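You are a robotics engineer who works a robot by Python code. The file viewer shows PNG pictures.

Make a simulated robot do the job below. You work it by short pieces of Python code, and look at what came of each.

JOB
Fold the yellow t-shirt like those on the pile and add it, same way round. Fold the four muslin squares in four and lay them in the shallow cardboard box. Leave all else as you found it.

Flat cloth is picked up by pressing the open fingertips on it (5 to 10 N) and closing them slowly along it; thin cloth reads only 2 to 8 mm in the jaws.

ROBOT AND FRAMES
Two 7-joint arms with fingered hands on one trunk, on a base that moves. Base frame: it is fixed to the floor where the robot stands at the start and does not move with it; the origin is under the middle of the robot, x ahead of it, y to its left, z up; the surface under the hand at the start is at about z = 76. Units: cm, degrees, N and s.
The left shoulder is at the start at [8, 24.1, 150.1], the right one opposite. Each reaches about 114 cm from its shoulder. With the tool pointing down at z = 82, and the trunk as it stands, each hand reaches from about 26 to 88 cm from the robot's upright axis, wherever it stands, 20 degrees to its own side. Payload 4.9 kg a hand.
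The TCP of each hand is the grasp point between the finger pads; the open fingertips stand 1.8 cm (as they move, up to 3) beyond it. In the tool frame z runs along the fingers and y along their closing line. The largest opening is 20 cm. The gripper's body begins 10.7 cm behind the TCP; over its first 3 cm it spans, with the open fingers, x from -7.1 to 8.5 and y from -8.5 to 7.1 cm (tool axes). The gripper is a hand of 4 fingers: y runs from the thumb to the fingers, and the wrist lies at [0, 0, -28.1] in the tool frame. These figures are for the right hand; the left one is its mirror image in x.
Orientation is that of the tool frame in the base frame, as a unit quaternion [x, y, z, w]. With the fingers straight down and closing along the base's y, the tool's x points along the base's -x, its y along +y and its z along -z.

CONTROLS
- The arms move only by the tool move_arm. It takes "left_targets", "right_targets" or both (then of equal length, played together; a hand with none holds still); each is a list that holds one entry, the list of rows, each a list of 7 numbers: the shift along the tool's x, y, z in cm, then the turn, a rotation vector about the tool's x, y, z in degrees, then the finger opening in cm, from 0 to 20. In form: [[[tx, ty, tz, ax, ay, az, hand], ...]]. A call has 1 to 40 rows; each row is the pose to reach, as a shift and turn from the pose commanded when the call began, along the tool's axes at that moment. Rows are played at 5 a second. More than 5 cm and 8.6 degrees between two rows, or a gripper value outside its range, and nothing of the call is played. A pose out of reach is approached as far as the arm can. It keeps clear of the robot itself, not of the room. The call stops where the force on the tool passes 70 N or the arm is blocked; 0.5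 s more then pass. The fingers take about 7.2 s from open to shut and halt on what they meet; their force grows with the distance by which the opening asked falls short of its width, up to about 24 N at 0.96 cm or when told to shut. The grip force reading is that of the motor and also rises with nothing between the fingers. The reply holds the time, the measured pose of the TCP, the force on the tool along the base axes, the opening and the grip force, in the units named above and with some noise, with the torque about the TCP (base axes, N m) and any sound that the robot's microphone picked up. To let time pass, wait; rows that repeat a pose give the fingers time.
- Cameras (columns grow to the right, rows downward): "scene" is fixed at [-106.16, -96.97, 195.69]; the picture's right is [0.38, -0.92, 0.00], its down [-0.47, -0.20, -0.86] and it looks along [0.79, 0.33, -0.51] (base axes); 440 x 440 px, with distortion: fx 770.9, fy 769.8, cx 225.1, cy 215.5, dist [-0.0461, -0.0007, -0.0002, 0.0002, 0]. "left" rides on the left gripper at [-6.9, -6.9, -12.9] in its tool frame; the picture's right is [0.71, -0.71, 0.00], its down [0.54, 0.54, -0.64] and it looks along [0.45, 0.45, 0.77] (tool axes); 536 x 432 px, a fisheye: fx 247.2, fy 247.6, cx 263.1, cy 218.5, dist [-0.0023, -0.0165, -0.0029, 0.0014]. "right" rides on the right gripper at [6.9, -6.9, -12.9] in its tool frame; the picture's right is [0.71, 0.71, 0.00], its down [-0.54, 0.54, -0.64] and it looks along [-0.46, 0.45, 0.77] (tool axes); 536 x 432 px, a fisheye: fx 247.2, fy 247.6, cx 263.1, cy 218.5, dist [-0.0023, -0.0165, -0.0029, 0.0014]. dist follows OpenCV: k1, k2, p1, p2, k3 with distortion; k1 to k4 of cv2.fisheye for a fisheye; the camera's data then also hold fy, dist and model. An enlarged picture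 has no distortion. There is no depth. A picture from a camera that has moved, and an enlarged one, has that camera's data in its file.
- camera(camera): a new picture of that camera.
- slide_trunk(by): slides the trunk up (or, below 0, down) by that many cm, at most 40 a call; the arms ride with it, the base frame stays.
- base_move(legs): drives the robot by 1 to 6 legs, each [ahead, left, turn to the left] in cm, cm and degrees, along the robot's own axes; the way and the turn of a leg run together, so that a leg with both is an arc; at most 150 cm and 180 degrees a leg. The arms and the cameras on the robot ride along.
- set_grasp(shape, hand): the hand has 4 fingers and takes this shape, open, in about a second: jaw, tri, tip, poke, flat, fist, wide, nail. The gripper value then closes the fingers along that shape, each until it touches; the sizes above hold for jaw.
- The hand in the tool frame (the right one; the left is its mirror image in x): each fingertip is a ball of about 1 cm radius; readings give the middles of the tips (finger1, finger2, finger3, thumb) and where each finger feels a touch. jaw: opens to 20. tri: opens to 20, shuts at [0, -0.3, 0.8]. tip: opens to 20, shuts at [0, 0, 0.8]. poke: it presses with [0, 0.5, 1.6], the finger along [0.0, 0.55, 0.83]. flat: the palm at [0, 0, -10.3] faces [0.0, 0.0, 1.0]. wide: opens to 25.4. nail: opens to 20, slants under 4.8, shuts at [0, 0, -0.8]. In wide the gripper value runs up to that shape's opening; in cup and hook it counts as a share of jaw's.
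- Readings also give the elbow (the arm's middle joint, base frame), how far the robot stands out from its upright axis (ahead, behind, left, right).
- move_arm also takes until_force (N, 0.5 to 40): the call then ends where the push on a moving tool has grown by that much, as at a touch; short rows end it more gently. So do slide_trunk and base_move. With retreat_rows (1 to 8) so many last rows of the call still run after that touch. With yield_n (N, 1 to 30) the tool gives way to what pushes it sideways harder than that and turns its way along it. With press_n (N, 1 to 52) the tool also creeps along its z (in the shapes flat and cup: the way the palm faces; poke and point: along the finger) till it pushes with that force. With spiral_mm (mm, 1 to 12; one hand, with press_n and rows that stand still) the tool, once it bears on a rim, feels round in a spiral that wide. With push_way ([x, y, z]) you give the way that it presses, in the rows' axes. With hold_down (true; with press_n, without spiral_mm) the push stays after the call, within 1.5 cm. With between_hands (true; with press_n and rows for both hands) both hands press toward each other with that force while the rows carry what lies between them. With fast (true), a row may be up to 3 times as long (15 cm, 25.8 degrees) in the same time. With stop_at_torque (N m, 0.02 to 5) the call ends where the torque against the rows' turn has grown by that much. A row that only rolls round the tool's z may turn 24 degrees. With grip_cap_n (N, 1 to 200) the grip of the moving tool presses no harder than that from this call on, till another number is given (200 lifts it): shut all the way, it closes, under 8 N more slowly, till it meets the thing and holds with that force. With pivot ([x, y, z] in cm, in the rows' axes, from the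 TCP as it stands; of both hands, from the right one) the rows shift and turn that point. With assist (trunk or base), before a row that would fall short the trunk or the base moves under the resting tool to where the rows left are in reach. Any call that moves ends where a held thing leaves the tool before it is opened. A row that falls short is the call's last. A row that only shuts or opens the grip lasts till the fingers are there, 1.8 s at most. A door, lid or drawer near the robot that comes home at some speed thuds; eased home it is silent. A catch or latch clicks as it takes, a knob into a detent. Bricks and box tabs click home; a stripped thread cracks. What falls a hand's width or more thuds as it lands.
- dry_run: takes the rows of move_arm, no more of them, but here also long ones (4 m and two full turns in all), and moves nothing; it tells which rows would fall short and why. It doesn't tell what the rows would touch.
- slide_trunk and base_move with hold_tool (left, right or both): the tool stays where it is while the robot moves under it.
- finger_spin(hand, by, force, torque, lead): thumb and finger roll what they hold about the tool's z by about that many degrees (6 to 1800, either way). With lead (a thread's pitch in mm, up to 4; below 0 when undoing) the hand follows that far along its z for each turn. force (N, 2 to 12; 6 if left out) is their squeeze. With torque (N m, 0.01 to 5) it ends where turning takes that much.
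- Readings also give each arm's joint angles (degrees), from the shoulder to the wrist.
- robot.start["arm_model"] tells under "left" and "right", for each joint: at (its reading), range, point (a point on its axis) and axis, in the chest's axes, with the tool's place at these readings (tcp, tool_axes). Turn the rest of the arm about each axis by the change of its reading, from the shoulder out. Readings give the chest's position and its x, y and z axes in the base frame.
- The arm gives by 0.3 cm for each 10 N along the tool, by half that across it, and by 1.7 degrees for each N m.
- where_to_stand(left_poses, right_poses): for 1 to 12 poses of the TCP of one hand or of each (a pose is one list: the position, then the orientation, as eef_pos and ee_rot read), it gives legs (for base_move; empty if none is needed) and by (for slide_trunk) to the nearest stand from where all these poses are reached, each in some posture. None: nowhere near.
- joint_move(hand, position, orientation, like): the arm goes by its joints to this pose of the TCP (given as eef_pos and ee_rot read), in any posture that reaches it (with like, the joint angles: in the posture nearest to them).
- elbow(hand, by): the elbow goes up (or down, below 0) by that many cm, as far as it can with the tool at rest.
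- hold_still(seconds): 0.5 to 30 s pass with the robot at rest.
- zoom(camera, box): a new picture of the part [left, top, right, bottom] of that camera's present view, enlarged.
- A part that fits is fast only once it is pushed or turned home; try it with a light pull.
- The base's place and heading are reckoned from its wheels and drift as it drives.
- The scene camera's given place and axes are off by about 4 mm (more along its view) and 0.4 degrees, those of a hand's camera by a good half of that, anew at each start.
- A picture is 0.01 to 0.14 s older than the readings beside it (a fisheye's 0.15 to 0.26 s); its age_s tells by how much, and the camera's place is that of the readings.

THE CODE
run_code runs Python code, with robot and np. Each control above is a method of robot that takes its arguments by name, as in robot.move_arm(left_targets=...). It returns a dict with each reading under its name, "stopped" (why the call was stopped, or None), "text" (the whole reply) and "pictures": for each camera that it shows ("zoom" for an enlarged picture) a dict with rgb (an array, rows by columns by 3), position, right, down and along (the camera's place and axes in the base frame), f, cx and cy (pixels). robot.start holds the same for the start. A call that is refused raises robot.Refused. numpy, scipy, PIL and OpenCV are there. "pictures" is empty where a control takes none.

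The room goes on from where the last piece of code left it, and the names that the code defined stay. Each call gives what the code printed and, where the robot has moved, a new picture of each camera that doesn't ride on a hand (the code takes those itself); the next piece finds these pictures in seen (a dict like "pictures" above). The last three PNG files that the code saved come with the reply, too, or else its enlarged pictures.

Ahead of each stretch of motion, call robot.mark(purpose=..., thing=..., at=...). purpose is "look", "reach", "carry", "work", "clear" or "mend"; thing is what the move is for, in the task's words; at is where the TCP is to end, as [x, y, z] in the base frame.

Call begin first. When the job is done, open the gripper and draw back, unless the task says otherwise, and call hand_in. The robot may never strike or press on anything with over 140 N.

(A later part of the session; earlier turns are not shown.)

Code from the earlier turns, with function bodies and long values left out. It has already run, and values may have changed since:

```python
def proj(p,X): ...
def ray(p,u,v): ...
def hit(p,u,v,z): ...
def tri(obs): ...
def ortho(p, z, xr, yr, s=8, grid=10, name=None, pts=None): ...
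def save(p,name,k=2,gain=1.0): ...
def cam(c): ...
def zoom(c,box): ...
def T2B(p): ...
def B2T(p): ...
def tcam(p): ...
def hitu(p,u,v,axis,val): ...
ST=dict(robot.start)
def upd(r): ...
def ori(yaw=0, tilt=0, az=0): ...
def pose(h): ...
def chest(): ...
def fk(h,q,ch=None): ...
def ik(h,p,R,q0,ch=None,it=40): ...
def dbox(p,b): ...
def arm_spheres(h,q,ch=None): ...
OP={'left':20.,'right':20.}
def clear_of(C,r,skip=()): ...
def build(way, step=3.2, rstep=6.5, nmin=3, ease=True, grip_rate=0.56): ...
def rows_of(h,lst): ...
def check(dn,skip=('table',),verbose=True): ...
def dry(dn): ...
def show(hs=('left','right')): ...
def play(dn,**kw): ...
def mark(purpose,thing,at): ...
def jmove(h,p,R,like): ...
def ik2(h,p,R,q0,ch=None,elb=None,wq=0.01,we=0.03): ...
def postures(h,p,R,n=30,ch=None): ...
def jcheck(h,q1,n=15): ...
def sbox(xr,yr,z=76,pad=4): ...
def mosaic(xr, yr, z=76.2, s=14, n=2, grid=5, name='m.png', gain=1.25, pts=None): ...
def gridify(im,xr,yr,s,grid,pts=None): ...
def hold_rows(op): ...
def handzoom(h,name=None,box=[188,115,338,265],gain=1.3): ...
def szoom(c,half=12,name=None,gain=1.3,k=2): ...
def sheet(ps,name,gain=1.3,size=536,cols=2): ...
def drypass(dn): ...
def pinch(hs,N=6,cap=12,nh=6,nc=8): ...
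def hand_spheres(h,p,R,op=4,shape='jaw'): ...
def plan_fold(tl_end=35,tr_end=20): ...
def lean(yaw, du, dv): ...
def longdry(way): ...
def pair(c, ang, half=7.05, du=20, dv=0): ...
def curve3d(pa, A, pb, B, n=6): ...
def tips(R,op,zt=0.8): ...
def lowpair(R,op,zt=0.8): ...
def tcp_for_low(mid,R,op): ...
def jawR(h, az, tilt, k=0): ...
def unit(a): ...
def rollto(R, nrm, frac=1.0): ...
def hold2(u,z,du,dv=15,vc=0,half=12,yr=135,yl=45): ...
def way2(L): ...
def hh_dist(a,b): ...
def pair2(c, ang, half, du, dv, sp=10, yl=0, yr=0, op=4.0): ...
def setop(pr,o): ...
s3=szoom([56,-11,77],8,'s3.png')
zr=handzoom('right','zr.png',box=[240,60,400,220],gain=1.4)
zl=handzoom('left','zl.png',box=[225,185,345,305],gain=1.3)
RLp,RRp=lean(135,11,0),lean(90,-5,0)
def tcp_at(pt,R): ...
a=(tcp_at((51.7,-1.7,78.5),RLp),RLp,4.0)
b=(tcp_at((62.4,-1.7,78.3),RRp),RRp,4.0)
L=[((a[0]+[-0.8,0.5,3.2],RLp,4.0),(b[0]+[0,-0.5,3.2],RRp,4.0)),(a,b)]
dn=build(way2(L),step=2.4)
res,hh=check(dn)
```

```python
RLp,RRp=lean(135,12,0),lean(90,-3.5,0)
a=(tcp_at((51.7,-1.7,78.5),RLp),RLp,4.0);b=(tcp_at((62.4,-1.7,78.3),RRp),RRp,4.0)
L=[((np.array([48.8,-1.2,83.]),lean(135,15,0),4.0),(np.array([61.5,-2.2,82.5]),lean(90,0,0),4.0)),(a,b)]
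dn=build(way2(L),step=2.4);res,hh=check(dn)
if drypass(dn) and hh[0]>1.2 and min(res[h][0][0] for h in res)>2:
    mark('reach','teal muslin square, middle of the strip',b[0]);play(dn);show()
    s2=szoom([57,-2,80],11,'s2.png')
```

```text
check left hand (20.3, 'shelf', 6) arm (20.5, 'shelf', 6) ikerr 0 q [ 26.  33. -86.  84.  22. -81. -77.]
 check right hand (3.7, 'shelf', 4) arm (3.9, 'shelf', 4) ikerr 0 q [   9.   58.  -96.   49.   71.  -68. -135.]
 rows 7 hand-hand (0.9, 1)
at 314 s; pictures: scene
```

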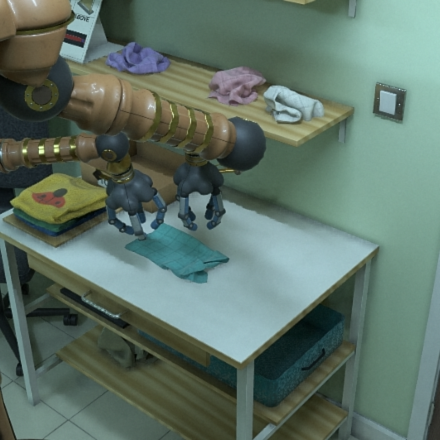

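```python
L=[((np.array([47.2,1,85.]),lean(135,18,0),4.0),(np.array([61.6,-3.5,85.]),lean(90,1.5,0),4.0)),((np.array([48.8,-1.6,82.]),lean(135,15,0),4.0),(np.array([62.2,-1.8,81.8]),lean(90,-1,0),4.0)),(a,b)]
dn=build(way2(L),step=2.4);res,hh=check(dn)
if drypass(dn) and hh[0]>1.2 and min(res[h][0][0] for h in res)>2:
    mark('reach','teal muslin square, middle of the strip',b[0]);play(dn);show()
    s2=szoom([57,-2,80],11,'s2.png')
```

```text
check left hand (20.3, 'shelf', 7) arm (20.5, 'shelf', 7) ikerr 0 q [ 26.  33. -86.  84.  22. -81. -77.]
 check right hand (3.3, 'shelf', 4) arm (3.5, 'shelf', 4) ikerr 0 q [   9.   58.  -96.   49.   71.  -68. -135.]
 rows 8 hand-hand (2.0, 7)
 left: p[51.54 -1.73 79.35] z[ 0.21 -0.01 -0.98] y[-0.69 -0.71 -0.14] open 4.08 grip 0.0 F[-1.2  1.5  0.4] elbow[ 21.  32. 112.] q[ 27  32 -87  85  22 -81 -77]
 right: p[62.46 -1.68 79.09] z[-0.06 -0.   -1.  ] y[-1.    0.    0.06] open 4.08 grip 0.0 F[1.1 0.7 1.9] elbow[ 36. -26. 126.] q[  10   58  -95   50   69  -68 -134]
 t 315.7 stopped None
at 316 s; pictures: scene, s2.png
```

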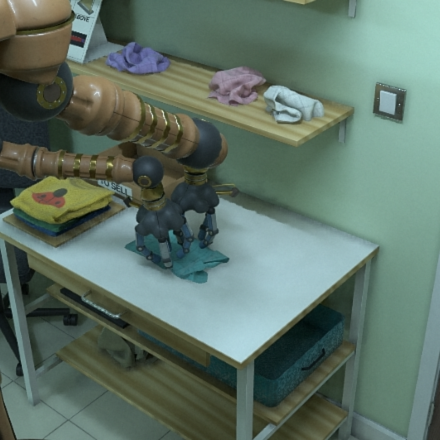

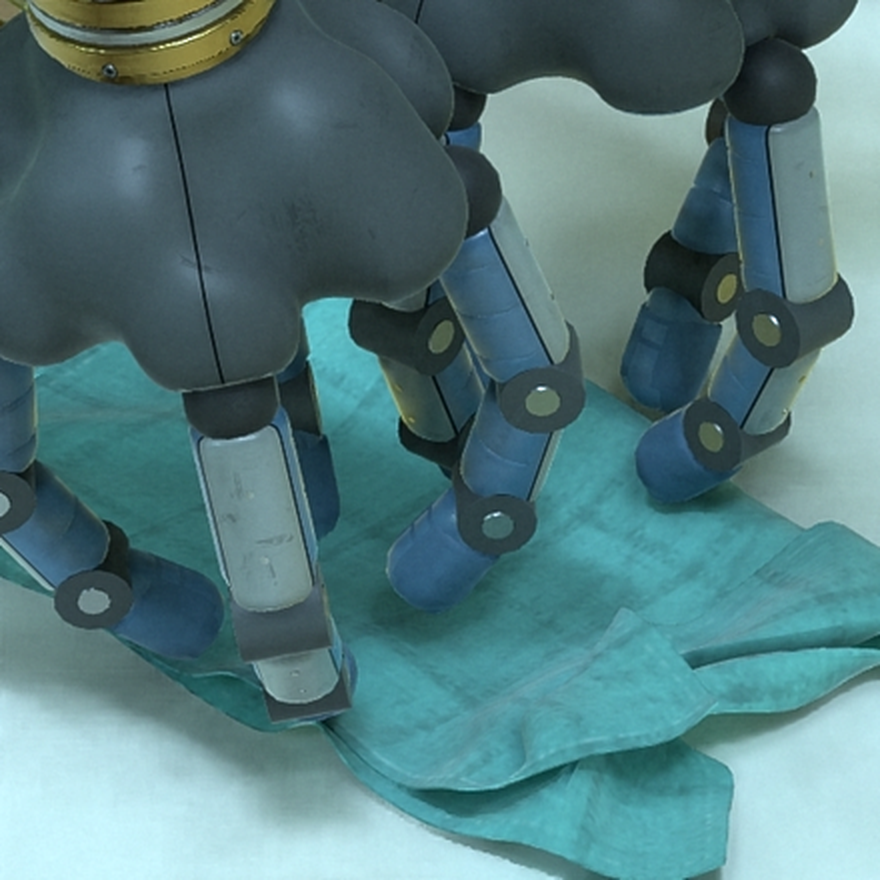

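```python
mark('work','teal muslin square, pinch the middle',b[0])
pinch(['left','right'],N=9,cap=200,nh=6,nc=8)
s2=szoom([57,-2,80],14,'s2.png')
zl=handzoom('left','zl.png',box=[163,90,363,290],gain=1.4);zr=handzoom('right','zr.png',box=[163,90,363,290],gain=1.4)
```

```text
left: p[51.87 -1.81 78.07] z[ 0.21 -0.01 -0.98] y[-0.69 -0.71 -0.14] open 3.27 grip 2.0 F[-0.6  2.7  3.2] elbow[ 21.  31. 112.] q[ 26  32 -86  82  22 -79 -77]
 right: p[62.48 -1.71 78.03] z[-0.06 -0.   -1.  ] y[-1.    0.    0.06] open 3.69 grip 0.0 F[-1.9 -1.2 13.2] elbow[ 35. -25. 125.] q[   8   57  -95   47   69  -67 -135]
 t 318.7 stopped stopped in row 7 (right hand): the held thing left the tool; the commanded pose is now the measured one
  left [[-2.06, -0.06, 0.6], [0.01, 2.23, 0.63], [2.47, -0.06, 0.77], [0.04, -2.27, 0.76]] [-0.83, 2.04, 2.19]
  right [[2.82, -0.07, 0.8], [0.06, 2.8, 0.79], [-2.82, 0.0, 0.83], [0.04, -2.75, 0.7]] [0.38, -0.55, 2.38]
at 319 s; pictures: scene, s2.png, zl.png, zr.png
```

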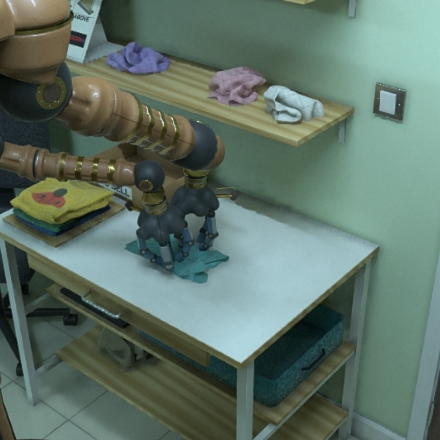

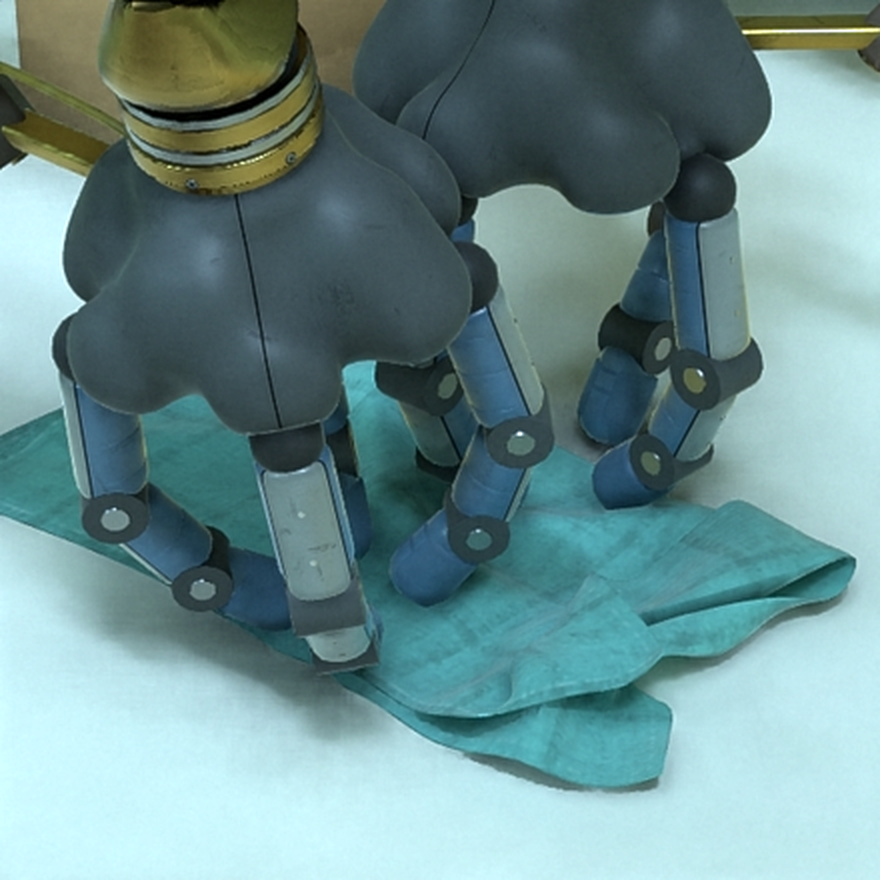

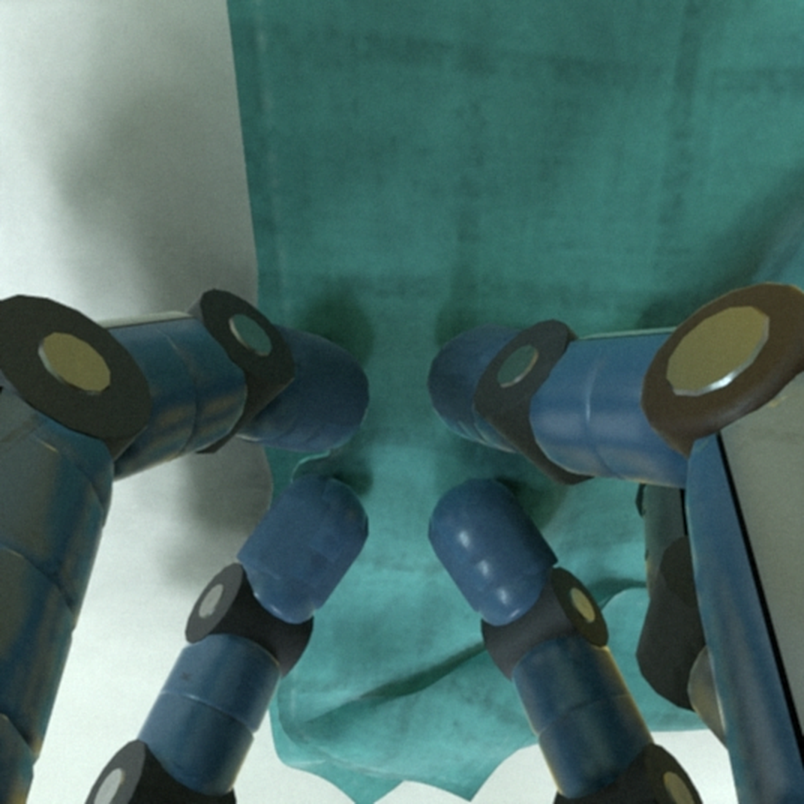

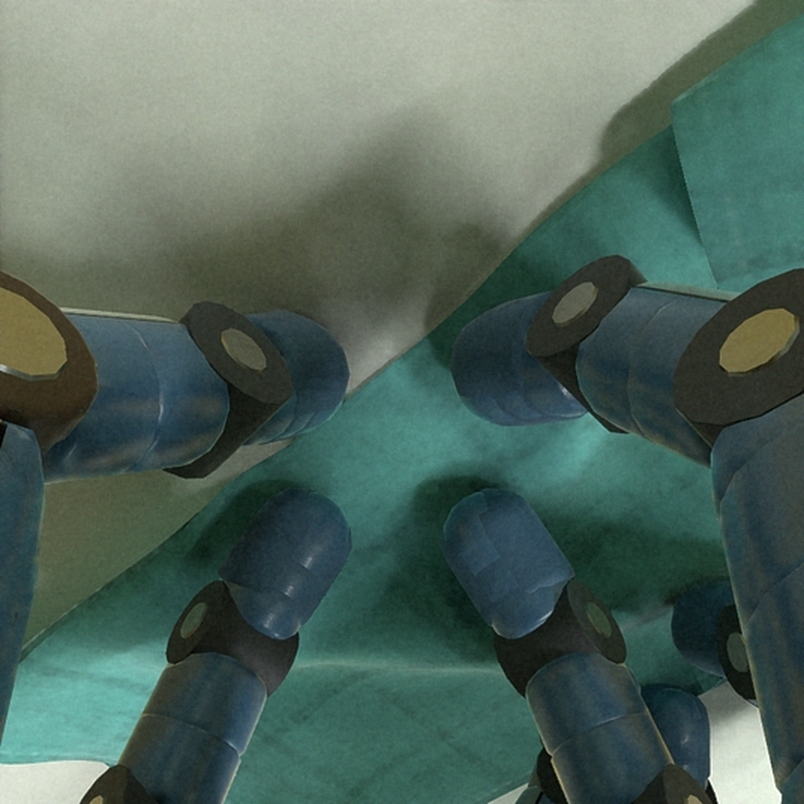

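```python
OP['left']=3.2;OP['right']=3.6
pinch(['left','right'],N=9,cap=200,nh=2,nc=7)
s2=szoom([57,-2,80],14,'s2.png')
zl=handzoom('left','zl.png',box=[163,90,363,290],gain=1.4);zr=handzoom('right','zr.png',box=[163,90,363,290],gain=1.4)
```

```text
left: p[52.16 -1.82 77.54] z[ 0.21 -0.01 -0.98] y[-0.69 -0.71 -0.14] open 2.07 grip 11.9 F[-2.7  2.   3. ] elbow[ 21.  31. 112.] q[ 26  32 -86  82  22 -78 -77]
 right: p[62.61 -1.76 77.58] z[-0.06 -0.   -1.  ] y[-1.    0.    0.06] open 2.25 grip 10.4 F[-0.8 -0.3  2.4] elbow[ 35. -25. 125.] q[   8   57  -94   46   69  -67 -136]
 t 321.6 stopped stopped in row 5 (right hand): the held thing left the tool; the commanded pose is now the measured one
  left [[-1.02, -0.03, 0.18], [0.05, 1.07, 0.13], [1.13, -0.12, 0.2], [-0.03, -1.2, 0.39]] [-1.22, 2.42, 4.55]
  right [[1.23, -0.11, 0.31], [-0.06, 1.17, 0.26], [-1.2, -0.06, 0.32], [-0.02, -1.2, 0.29]] [-0.58, -0.65, 6.2]
at 322 s; pictures: scene, s2.png, zl.png, zr.png
```

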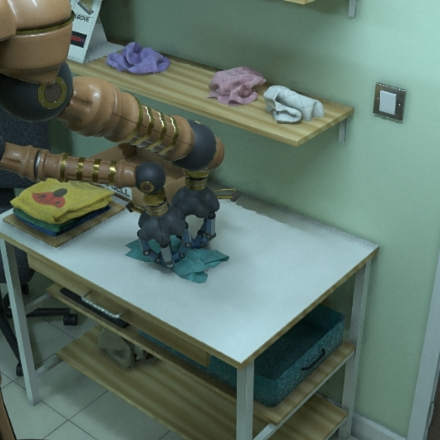

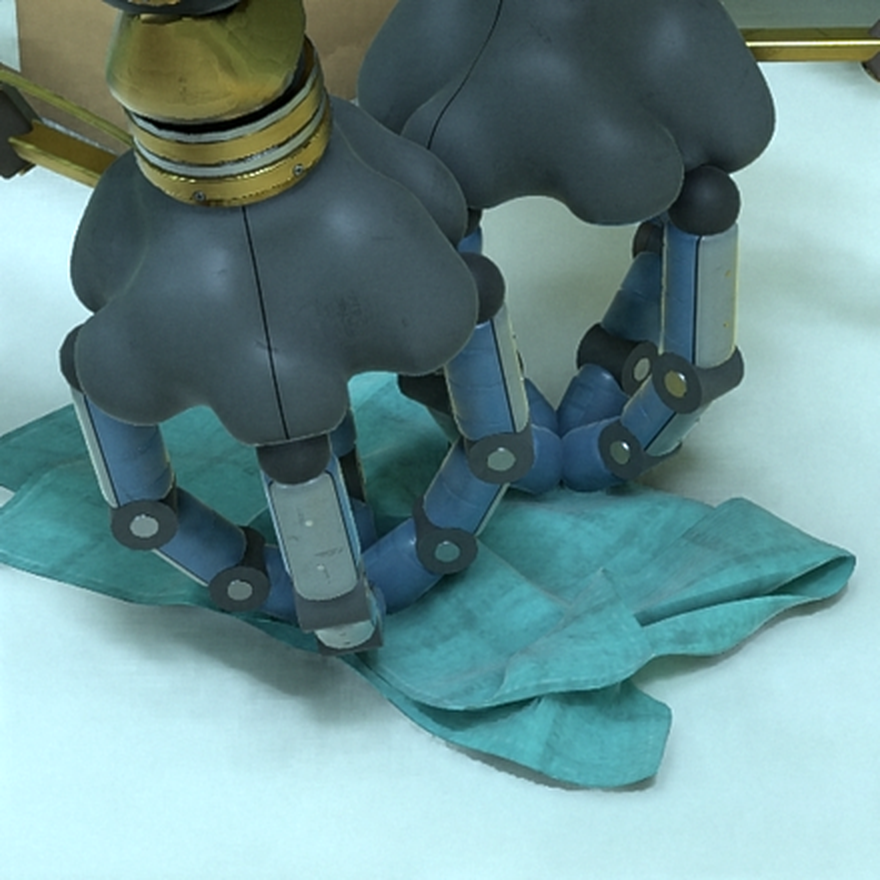

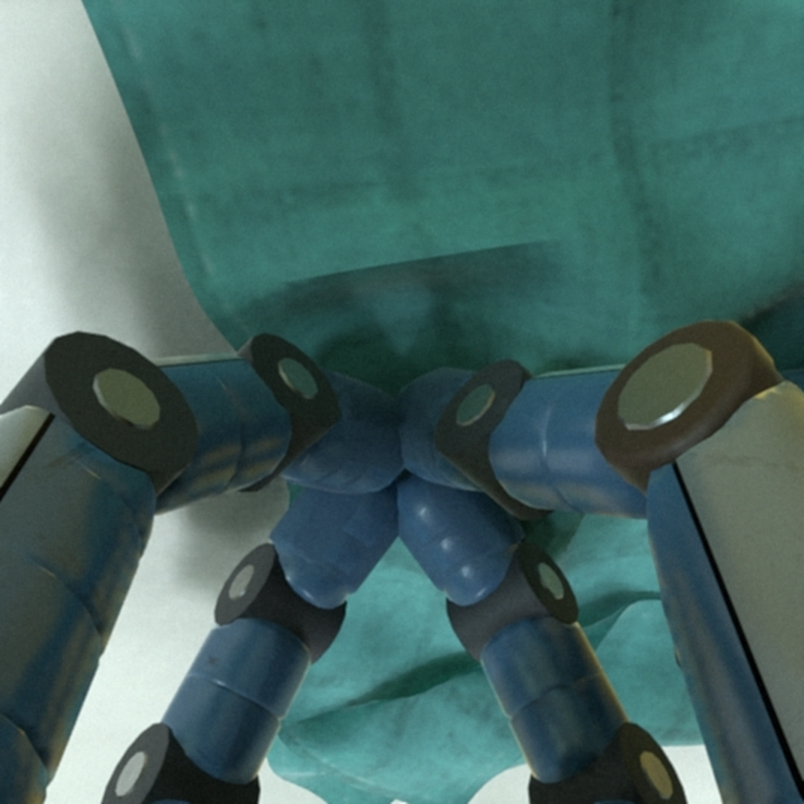

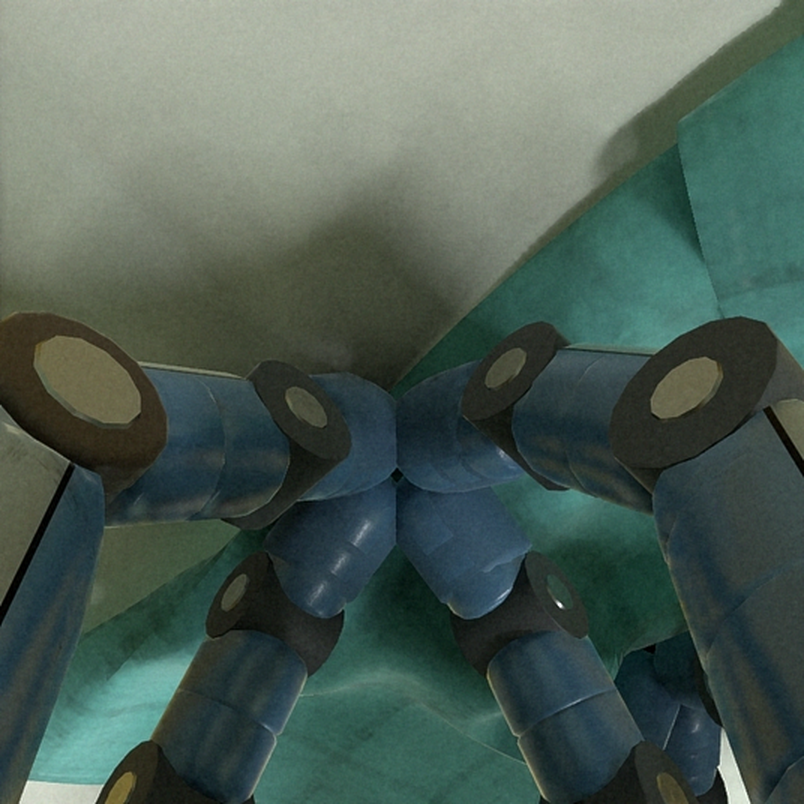

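```python
r=upd(robot.move_arm(left_targets=[hold_rows([0,0])],right_targets=[hold_rows([0,0])],press_n=6));OP['left']=OP['right']=0.
show();print(r['text'])
```

```text
left: p[52.1  -1.85 77.53] z[ 0.21 -0.01 -0.98] y[-0.69 -0.71 -0.14] open 1.77 grip 23.9 F[-1.9  1.   5.8] elbow[ 21.  31. 112.] q[ 26  32 -86  82  22 -78 -77]
 right: p[62.62 -1.75 77.51] z[-0.06 -0.   -1.  ] y[-1.    0.    0.06] open 1.95 grip 23.9 F[1.3 0.7 5.8] elbow[ 35. -25. 125.] q[   8   56  -94   46   69  -67 -136]
 t 323.5 stopped None
time: 323.5
left_eef_pos: [49.49, -16.4, 77.53]
left_ee_rot: [0.855, -0.507, 0.103, -0.022]
left_ft_force: [-1.5, 1.5, 5.8]
left_mean force: [-1.68, 1.8, 5.88]
left_wrist_torque: [-0.26, -0.38, -0.03]
left_opening: 1.77
left_finger_force: 23.9
left_shape: jaw
left_fingertips: [[-0.9, -0.13, 0.17], [0.1, 1.05, 0.21], [1.03, -0.14, 0.33], [0.01, -1.05, 0.52]]
left_joint angles: [25.6, 32.3, -85.8, 81.5, 22.1, -77.9, -77.3]
left_elbow: [29.1, 23.9, 112.3]
right_eef_pos: [59.61, -19.25, 77.51]
right_ee_rot: [-0.598, 0.801, 0.023, -0.018]
right_ft_force: [1.4, 0.3, 5.8]
right_mean force: [1.71, -0.04, 6.59]
right_wrist_torque: [-0.13, -0.22, 0.08]
right_opening: 1.95
right_finger_force: 23.9
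right_shape: jaw
right_fingertips: [[1.05, -0.02, 0.34], [-0.02, 0.94, 0.24], [-1.01, 0.0, 0.26], [0.0, -0.98, 0.34]]
right_joint angles: [7.9, 56.5, -94.1, 45.9, 69.2, -67.1, -136.1]
right_elbow: [26.8, -33.6, 125.0]
left joints allow a turn about the tool's z of: [140.0, -270.0]
right joints allow a turn about the tool's z of: [320.0, -30.0]
trunk travel left (down, up): [-51.7, 32.3]
robot x, y, heading: [-9.64, 3.23, -16.0]
stands out: [83.0, 30.0, 40.0, 33.0]
chest position: [-9.18, 2.93, 149.9]
chest axes: [[0.9604, -0.2786, -0.0041], [0.2786, 0.9604, -0.0001], [0.0039, -0.0011, 1.0]]
at 323 s; pictures: scene
```

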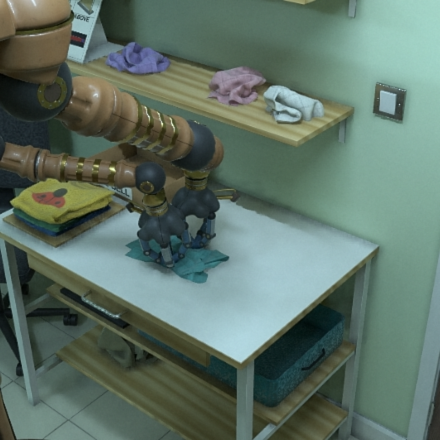

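```python
pl,Rl=pose('left');pr,Rr=pose('right')
L=[((pl+[-1.0,0,6.5],lean(135,16,0),0),(pr+[-1.2,0,6.5],lean(90,0.5,0),0))]
dn=build(way2(L),step=2.0);res,hh=check(dn)
if drypass(dn) and hh[0]>1.0 and min(res[h][0][0] for h in res)>2:
    mark('work','teal muslin square, second fold',pr+[-1.2,0,6.5]);play(dn);show()
    s2=szoom([56,-2,80],16,'s2.png')
    l1=tcam(cam('left'));save(l1,'l.png',1.5,1.3);r1=tcam(cam('right'));save(r1,'r.png',1.5,1.3)
```

```text
check left hand (20.4, 'shelf', 0) arm (20.6, 'shelf', 0) ikerr 0 q [ 29.  32. -88.  92.  19. -85. -75.]
 check right hand (3.7, 'shelf', 3) arm (3.9, 'shelf', 3) ikerr 0 q [  17.   60.  -98.   65.   64.  -71. -125.]
 rows 6 hand-hand (1.6, 5)
 left: p[51.52 -1.9  80.96] z[ 0.24 -0.01 -0.97] y[-0.69 -0.71 -0.17] open 0.9 grip 0.1 F[-1.   0.7 -0.9] elbow[ 21.  32. 112.] q[ 29  32 -88  88  20 -82 -76]
 right: p[61.82 -1.84 80.96] z[-0.02  0.   -1.  ] y[-1.    0.    0.02] open 1.32 grip 0.0 F[ 1.  -1.   0.9] elbow[ 35. -29. 126.] q[  14   58  -96   59   65  -70 -129]
 t 324.5 stopped stopped in row 4 (left hand): the held thing left the tool; the commanded pose is now the measured one
at 325 s; pictures: scene, s2.png, l.png, r.png
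```

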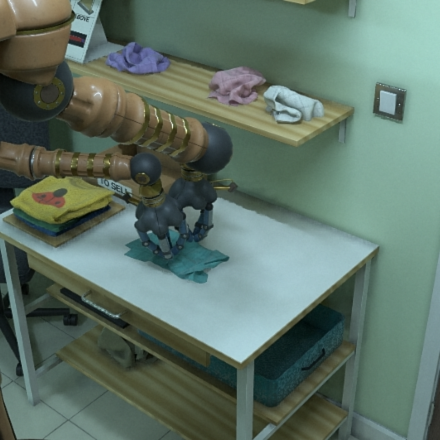

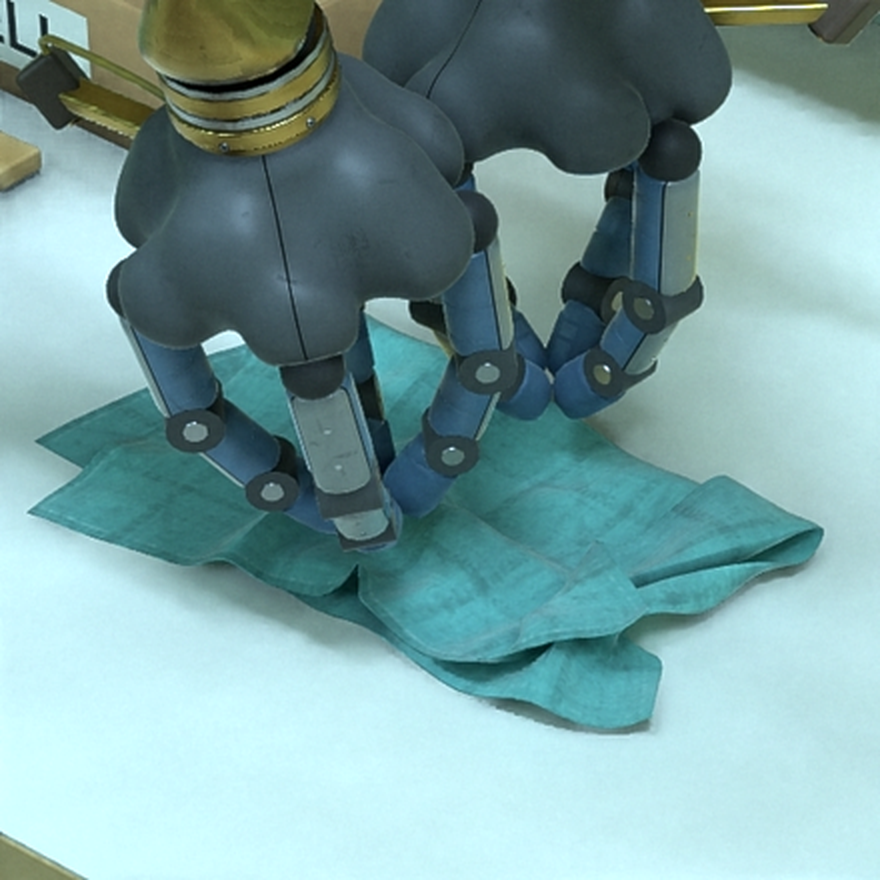

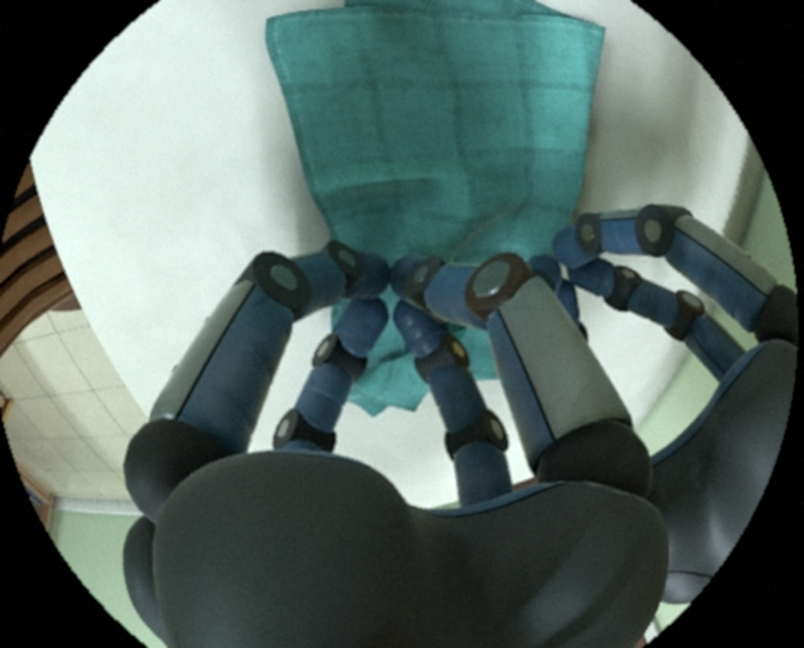

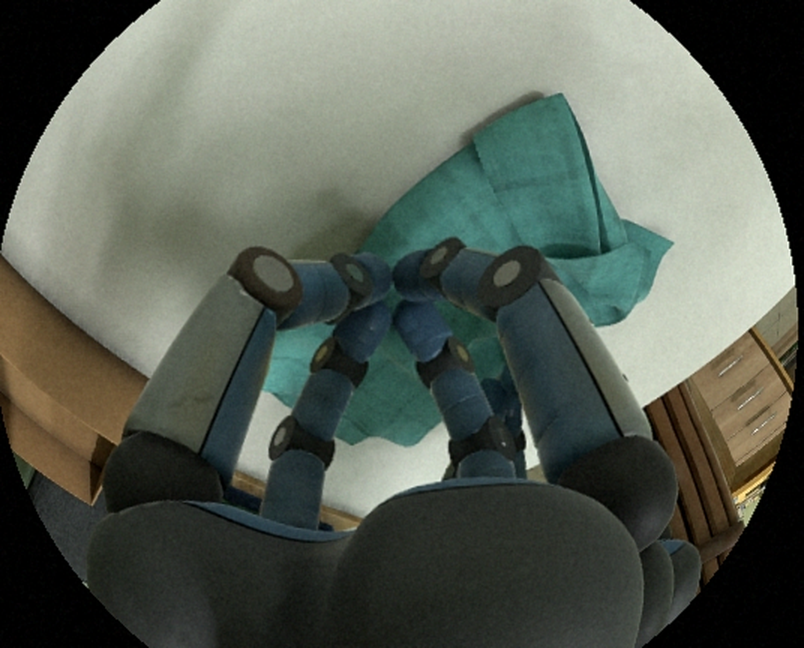

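```python
for a_ in [(28,513),(35,440),(88,463),(180,562),(330,590),(645,615),(650,728)]: print(a_,hit(s2,a_[0]/2,a_[1]/2,76.5).round(1))
print(tri([(s2,28/2,513/2),(l1,268/1.5,17/1.5)]),tri([(s2,645/2,615/2),(l1,416/1.5,411/1.5)]))
s3=szoom([55,-11,77],8,'s3.png')
zr=handzoom('right','zr.png',box=[300,50,470,220],gain=1.5)
mosaic((42,70),(-22,18),z=76.8,s=22,n=3,name='m.png')
```

```text
(28, 513) [46.7 10.4 76.5]
(35, 440) [50.4 13.7 76.5]
(88, 463) [50.5 11.1 76.5]
(180, 562) [47.9  3.8 76.5]
(330, 590) [50.  -1.7 76.5]
(645, 615) [ 55.9 -11.6  76.5]
(650, 728) [ 50.7 -16.2  76.5]
(array([47.35, 11.01, 75.88]), [0.09, 0.09]) (array([ 53.85, -13.31,  78.31]), [0.03, 0.03])
at 325 s; pictures: s3.png, zr.png, m.png
```

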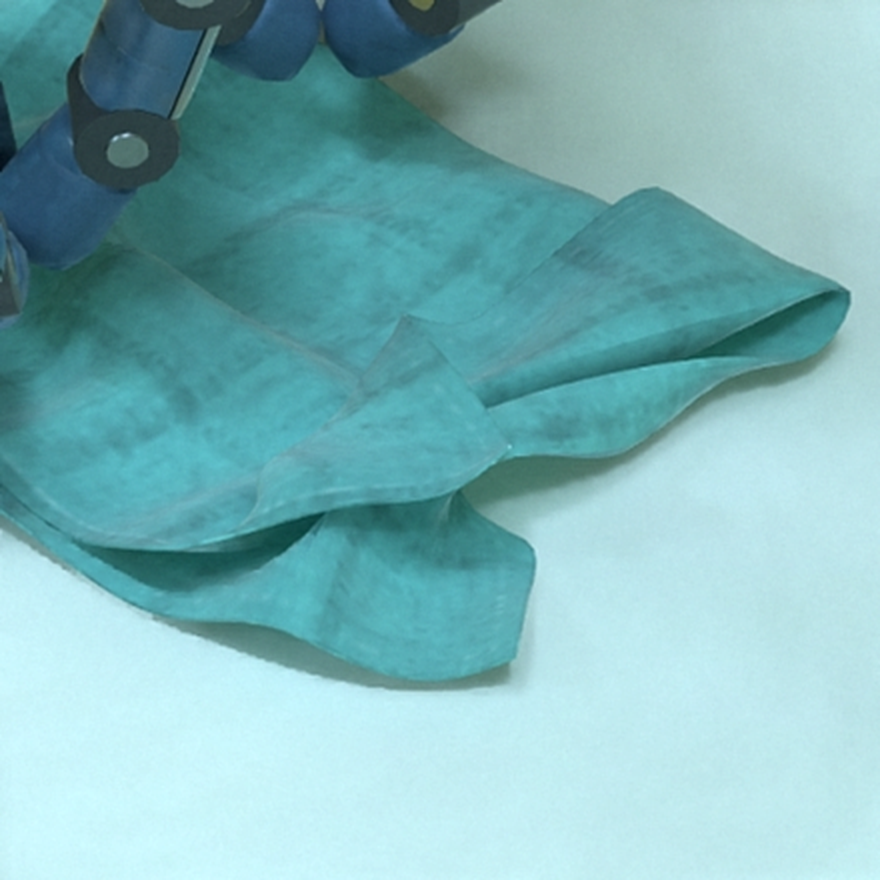

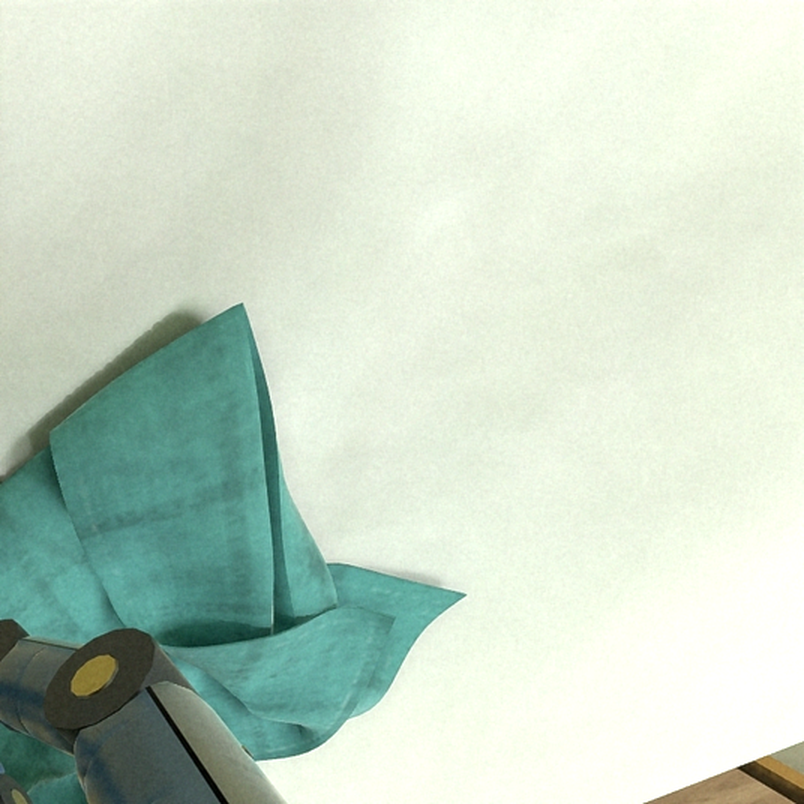

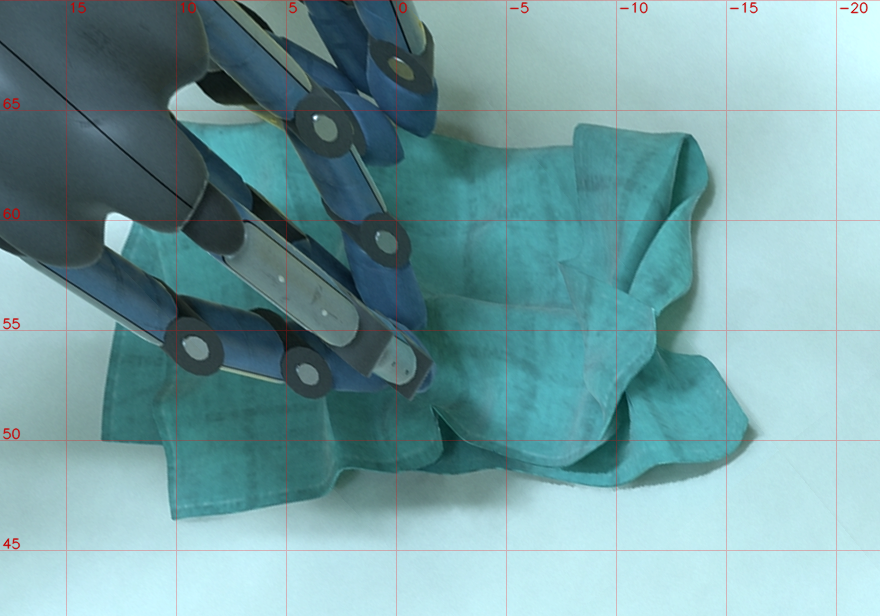

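```python
print(ST['left_fingertips'],ST['right_fingertips'])
OP['left']=0.9;OP['right']=1.3
def ztip(o): return float(np.interp(o,[0.8,2.5,4],[0.45,0.7,0.8]))
def tpinch(hs,N=7,nh=5,rate=0.45,extra=0.2,down=False,cap=200):
    # close with the lower finger pair staying on the surface
    n=max(int(np.ceil((OP[h]-0.8)/rate)) for h in hs);dn={}
    for h in hs:
        p,R=pose(h);mid=p+lowpair(R,OP[h],ztip(OP[h]));rows=[(p,R,OP[h])]*nh
        for i,o in enumerate(np.linspace(OP[h],0.8,n+1)[1:]):
            rows.append((mid-lowpair(R,o,ztip(o))-[0,0,extra*min(1,(i+1)/4)],R,float(o) if o>1.25 else 0.))
        rows+=[(rows[-1][0],R,0.)]*2;dn[h]=rows
    kw={}
    if down: kw['push_way']=[float(x) for x in pose(hs[0])[1].inv().apply([0,0,-1])]
    r=play(dn,press_n=N,grip_cap_n=cap,**kw);show(hs)
    for h in hs:
        p,R=pose(h);T=np.array(r[h+'_fingertips']);print('  tips z',(p+R.apply(T))[:,2].round(2),r[h+'_fingertips'])
    return r
Rl=jawR('left',-38,42);mid=np.array([49.1,9.0,77.55]);o0=5.2
pl=tcp_for_low(mid,Rl,o0);print(pl, (pl+tips(Rl,o0)).round(1))
Rr=jawR('right',45,62)
L=[(((50,1,85),lean(135,20,-5),2.5),((61,-6,85),lean(80,8,5),2.5)),((pl+[-1,1,4],Rl,o0),((54,-18,92),jawR('right',45,45),5)),((pl,Rl,o0),((50,-21,96),Rr,6))]
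dn=build(way2(L));res,hh=check(dn)
if drypass(dn) and hh[0]>1.0 and min(res[h][0][0] for h in res)>2:
    mark('mend','teal muslin square, top corner',pl);play(dn);show()
    s2=szoom([50,8,79],9,'s2.png')
    zl=handzoom('left','zl.png',box=[163,90,363,290],gain=1.4)
```

```text
[[-1.41, -0.02, 0.77], [-0.01, 1.49, 0.77], [1.52, 0.03, 0.81], [0.05, -1.41, 0.74]] [[1.35, 0.03, 0.55], [-0.01, 1.27, 0.62], [-1.3, -0.07, 0.6], [-0.03, -1.3, 0.69]]
[50.1688841   8.16489621 79.8478443 ] [[50.5  4.7 81. ]
 [47.5  7.  77.6]
 [50.7 11.  77.6]
 [53.6  8.7 81. ]]
 check left hand (7.9, 'pile', 13) arm (15.1, 'pile', 13) ikerr 0 q [  67.   44. -127.   99.   14.  -35. -102.]
 check right hand (4.3, 'shelf', 0) arm (4.5, 'shelf', 0) ikerr 0 q [  86.   64. -131.  111.   53.   -5. -141.]
 rows 14 hand-hand (0.0, 1)
at 325 s; pictures: scene
```

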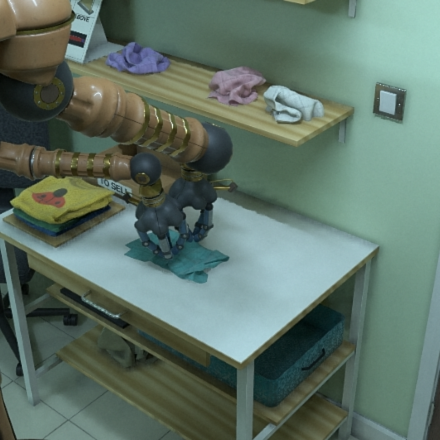

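```python
def ztip(o): return float(np.interp(o,[0.8,2.0,3.5],[0.55,0.72,0.8]))
L=[(((48,-1.6,83),lean(135,18,0),1.8),((61.8,-2.2,83),lean(90,1,0),2.0)),(((47,3,85),lean(120,25,-10),3.2),((59.5,-9,87),lean(85,12,10),3.2)),((pl+[-1,1,3.5],Rl,o0),((54,-18,92),jawR('right',45,45),5)),((pl,Rl,o0),((50,-21,96),Rr,6))]
dn=build(way2(L));res,hh=check(dn)
if drypass(dn) and hh[0]>1.0 and min(res[h][0][0] for h in res)>2:
    mark('mend','teal muslin square, top corner',pl);play(dn);show()
    s2=szoom([50,8,79],9,'s2.png')
    zl=handzoom('left','zl.png',box=[163,90,363,290],gain=1.4)
```

```text
check left hand (7.9, 'pile', 12) arm (15.1, 'pile', 13) ikerr 0 q [  66.   46. -127.   99.   12.  -34.  -99.]
 check right hand (4.0, 'shelf', 0) arm (4.2, 'shelf', 0) ikerr 0 q [  86.   64. -131.  111.   56.   -5. -144.]
 rows 14 hand-hand (2.4, 0)
 left: p[50.17  8.18 79.85] z[ 0.52 -0.41 -0.75] y[-0.85 -0.24 -0.47] open 5.22 grip 0.0 F[-3.2  2.6  0. ] elbow[ 13.  51. 117.] q[  66   46 -128  100   12  -34  -98]
 right: p[ 50.05 -20.91  96.04] z[ 0.63  0.62 -0.47] y[-0.73  0.27 -0.62] open 6.06 grip 0.1 F[ 2.8 -1.2  2.8] elbow[  3. -62. 127.] q[  87   63 -131  112   53   -6 -141]
 t 328.8 stopped None
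at 329 s; pictures: scene, s2.png, zl.png
```

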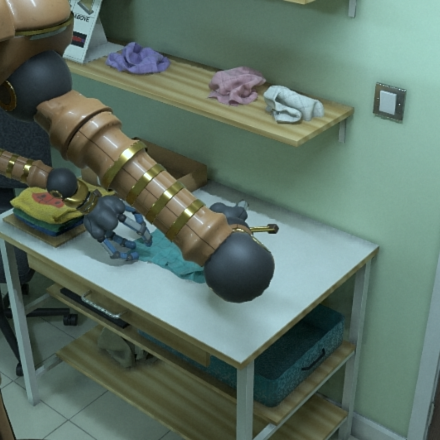

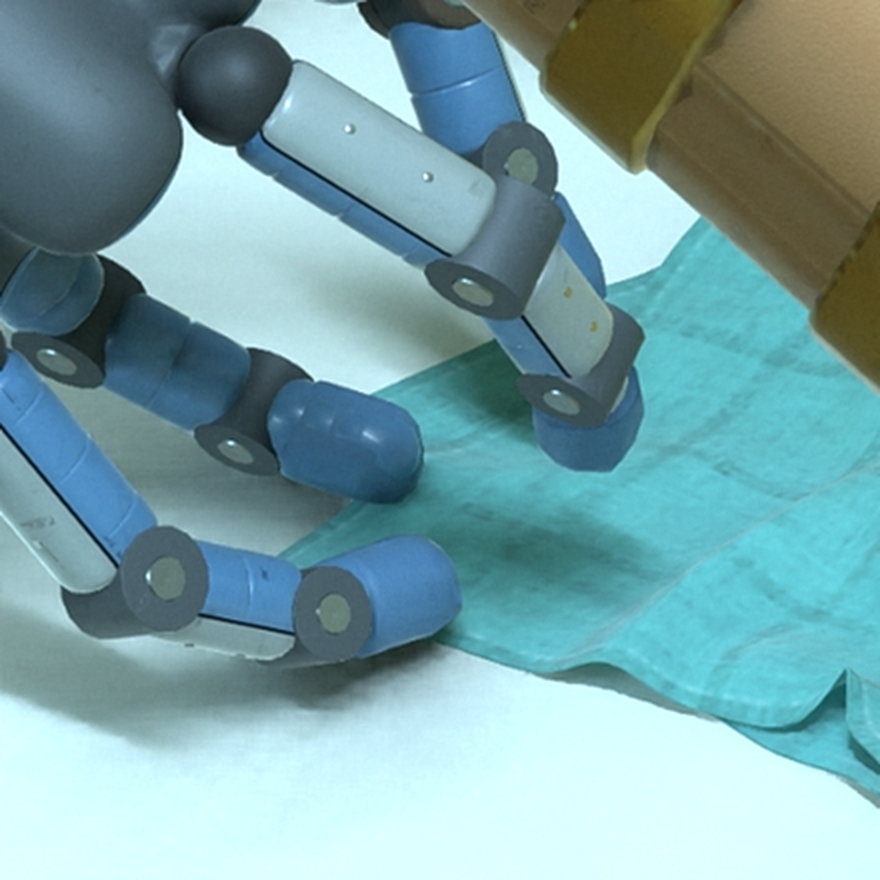

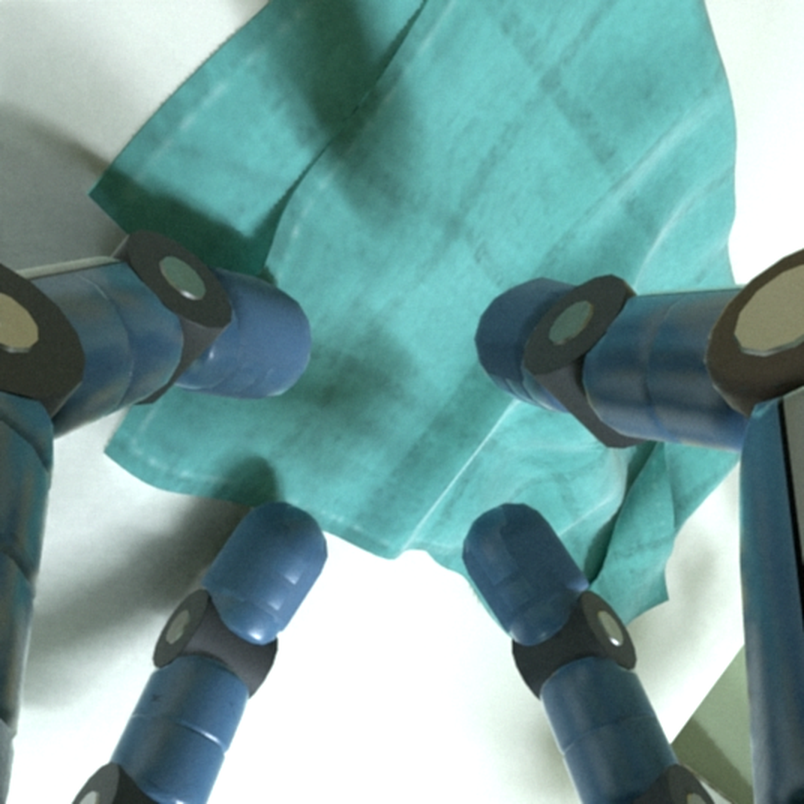

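```python
def tpinch(hs,N=7,nh=5,rate=0.45,extra=0.2,down=False,cap=200,shift=None):
    n=max(int(np.ceil((OP[h]-0.8)/rate)) for h in hs);dn={}
    for h in hs:
        p,R=pose(h);p=p+np.array((shift or {}).get(h,[0,0,0]),float);mid=p+lowpair(R,OP[h],ztip(OP[h]));rows=[(p,R,OP[h])]*nh
        for i,o in enumerate(np.linspace(OP[h],0.8,n+1)[1:]):
            rows.append((mid-lowpair(R,o,ztip(o))-[0,0,extra*min(1,(i+1)/4)],R,float(o) if o>1.25 else 0.))
        rows+=[(rows[-1][0],R,0.)]*2;dn[h]=rows
    kw={}
    if down: kw['push_way']=[float(x) for x in pose(hs[0])[1].inv().apply([0,0,-1])]
    r=play(dn,press_n=N,grip_cap_n=cap,**kw);show(hs)
    for h in hs:
        p,R=pose(h);T=np.array(r[h+'_fingertips']);print('  tips z',(p+R.apply(T))[:,2].round(2),r[h+'_fingertips'])
    return r
mark('mend','teal muslin square, pinch top corner',pl)
r=tpinch(['left'],N=6,down=True,shift={'left':[0.45,-0.35,0]})
s2=szoom([50,8,79],9,'s2.png')
zl=handzoom('left','zl.png',box=[163,90,363,290],gain=1.4)
```

```text
left: p[49.84  8.39 78.49] z[ 0.53 -0.41 -0.74] y[-0.85 -0.24 -0.47] open 0.0 grip 6.9 F[-2.   2.1 12.5] elbow[ 13.  51. 117.] q[  66   46 -128   98   11  -32  -98]
 t 332.7 stopped None
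  tips z [77.21 77.23 78.23 78.11] [[-0.91, -0.18, 1.25], [0.38, 0.96, 1.33], [1.33, -0.21, 1.33], [0.01, -1.3, 1.34]]
at 335 s; pictures: scene, s2.png, zl.png
```

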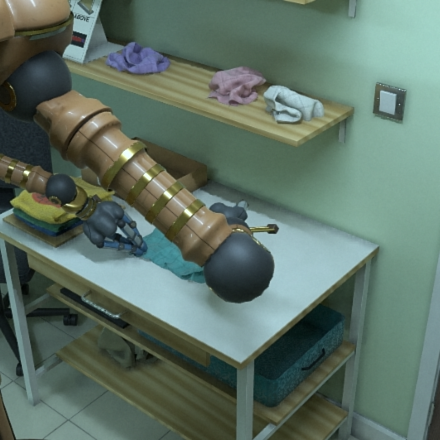

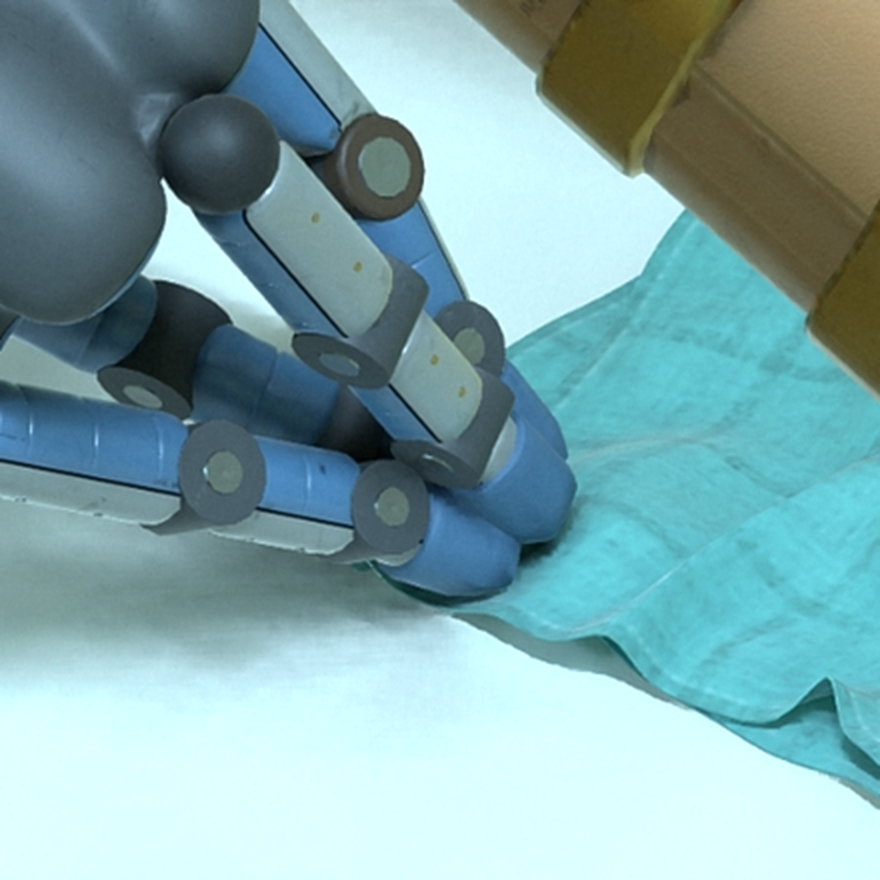

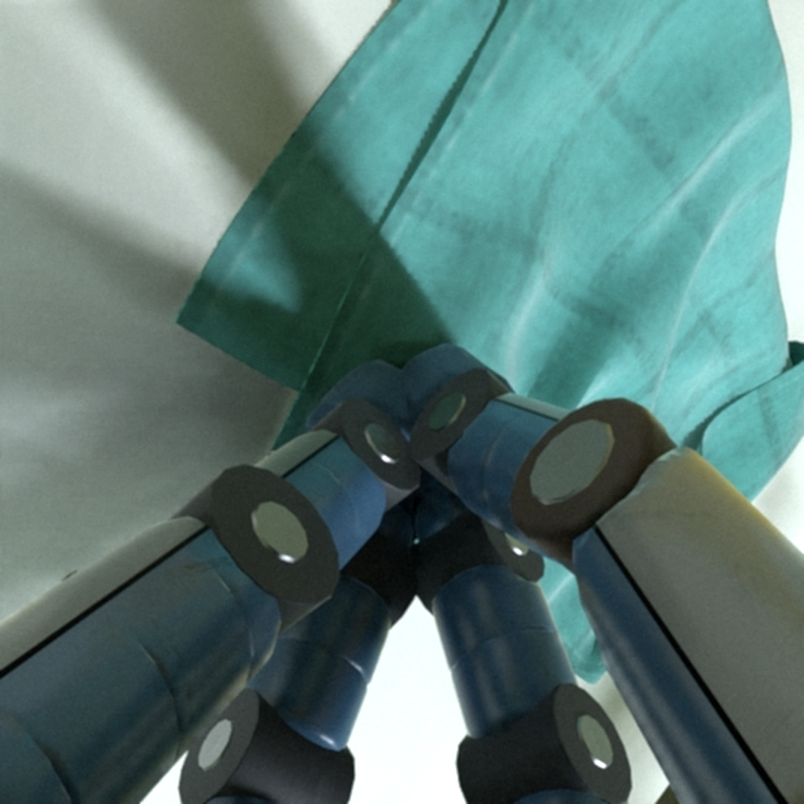

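```python
print(hit(zl,305/1.5,390/1.5,76.5).round(1),hit(zl,178/1.5,322/1.5,76.3).round(1))
OP['left']=0.3
Rl=jawR('left',-38,24);mid=np.array([49.9,8.3,77.45]);o0=6.2
pl=tcp_for_low(mid,Rl,o0);print(pl, (pl+tips(Rl,o0)).round(1))
p0,R0=pose('left')
dn=build({'left':[(p0+[0,0,1.6],R0,0.6),(pl+[0,0,1.2],Rl,o0),(pl,Rl,o0)]});res,hh=check(dn)
if drypass(dn):
    mark('mend','teal muslin square, top corner',pl);play(dn);show(['left'])
    s2=szoom([50,8,79],9,'s2.png')
    zl=handzoom('left','zl.png',box=[163,90,363,290],gain=1.4)
```

```text
[50.2 10.1 76.5] [49.8 13.1 76.3]
[51.73063161  6.86975384 79.36002194] [[52.3  2.8 79.8]
 [48.1  6.  77.4]
 [51.7 10.6 77.4]
 [55.9  7.3 79.8]]
 check left hand (7.8, 'pile', 0) arm (15.2, 'pile', 0) ikerr 0 q [  46.   53. -119.   94.   34.  -50. -100.]
 rows 13 hand-hand (19.9, 11)
 left: p[51.7   6.8  78.99] z[ 0.32 -0.25 -0.91] y[-0.94 -0.16 -0.29] open 6.27 grip 0.1 F[-2.2  1.4  3.6] elbow[ 24.  47. 121.] q[  47   53 -119   95   33  -49 -100]
 t 340.0 stopped None
at 340 s; pictures: scene, s2.png, zl.png
```

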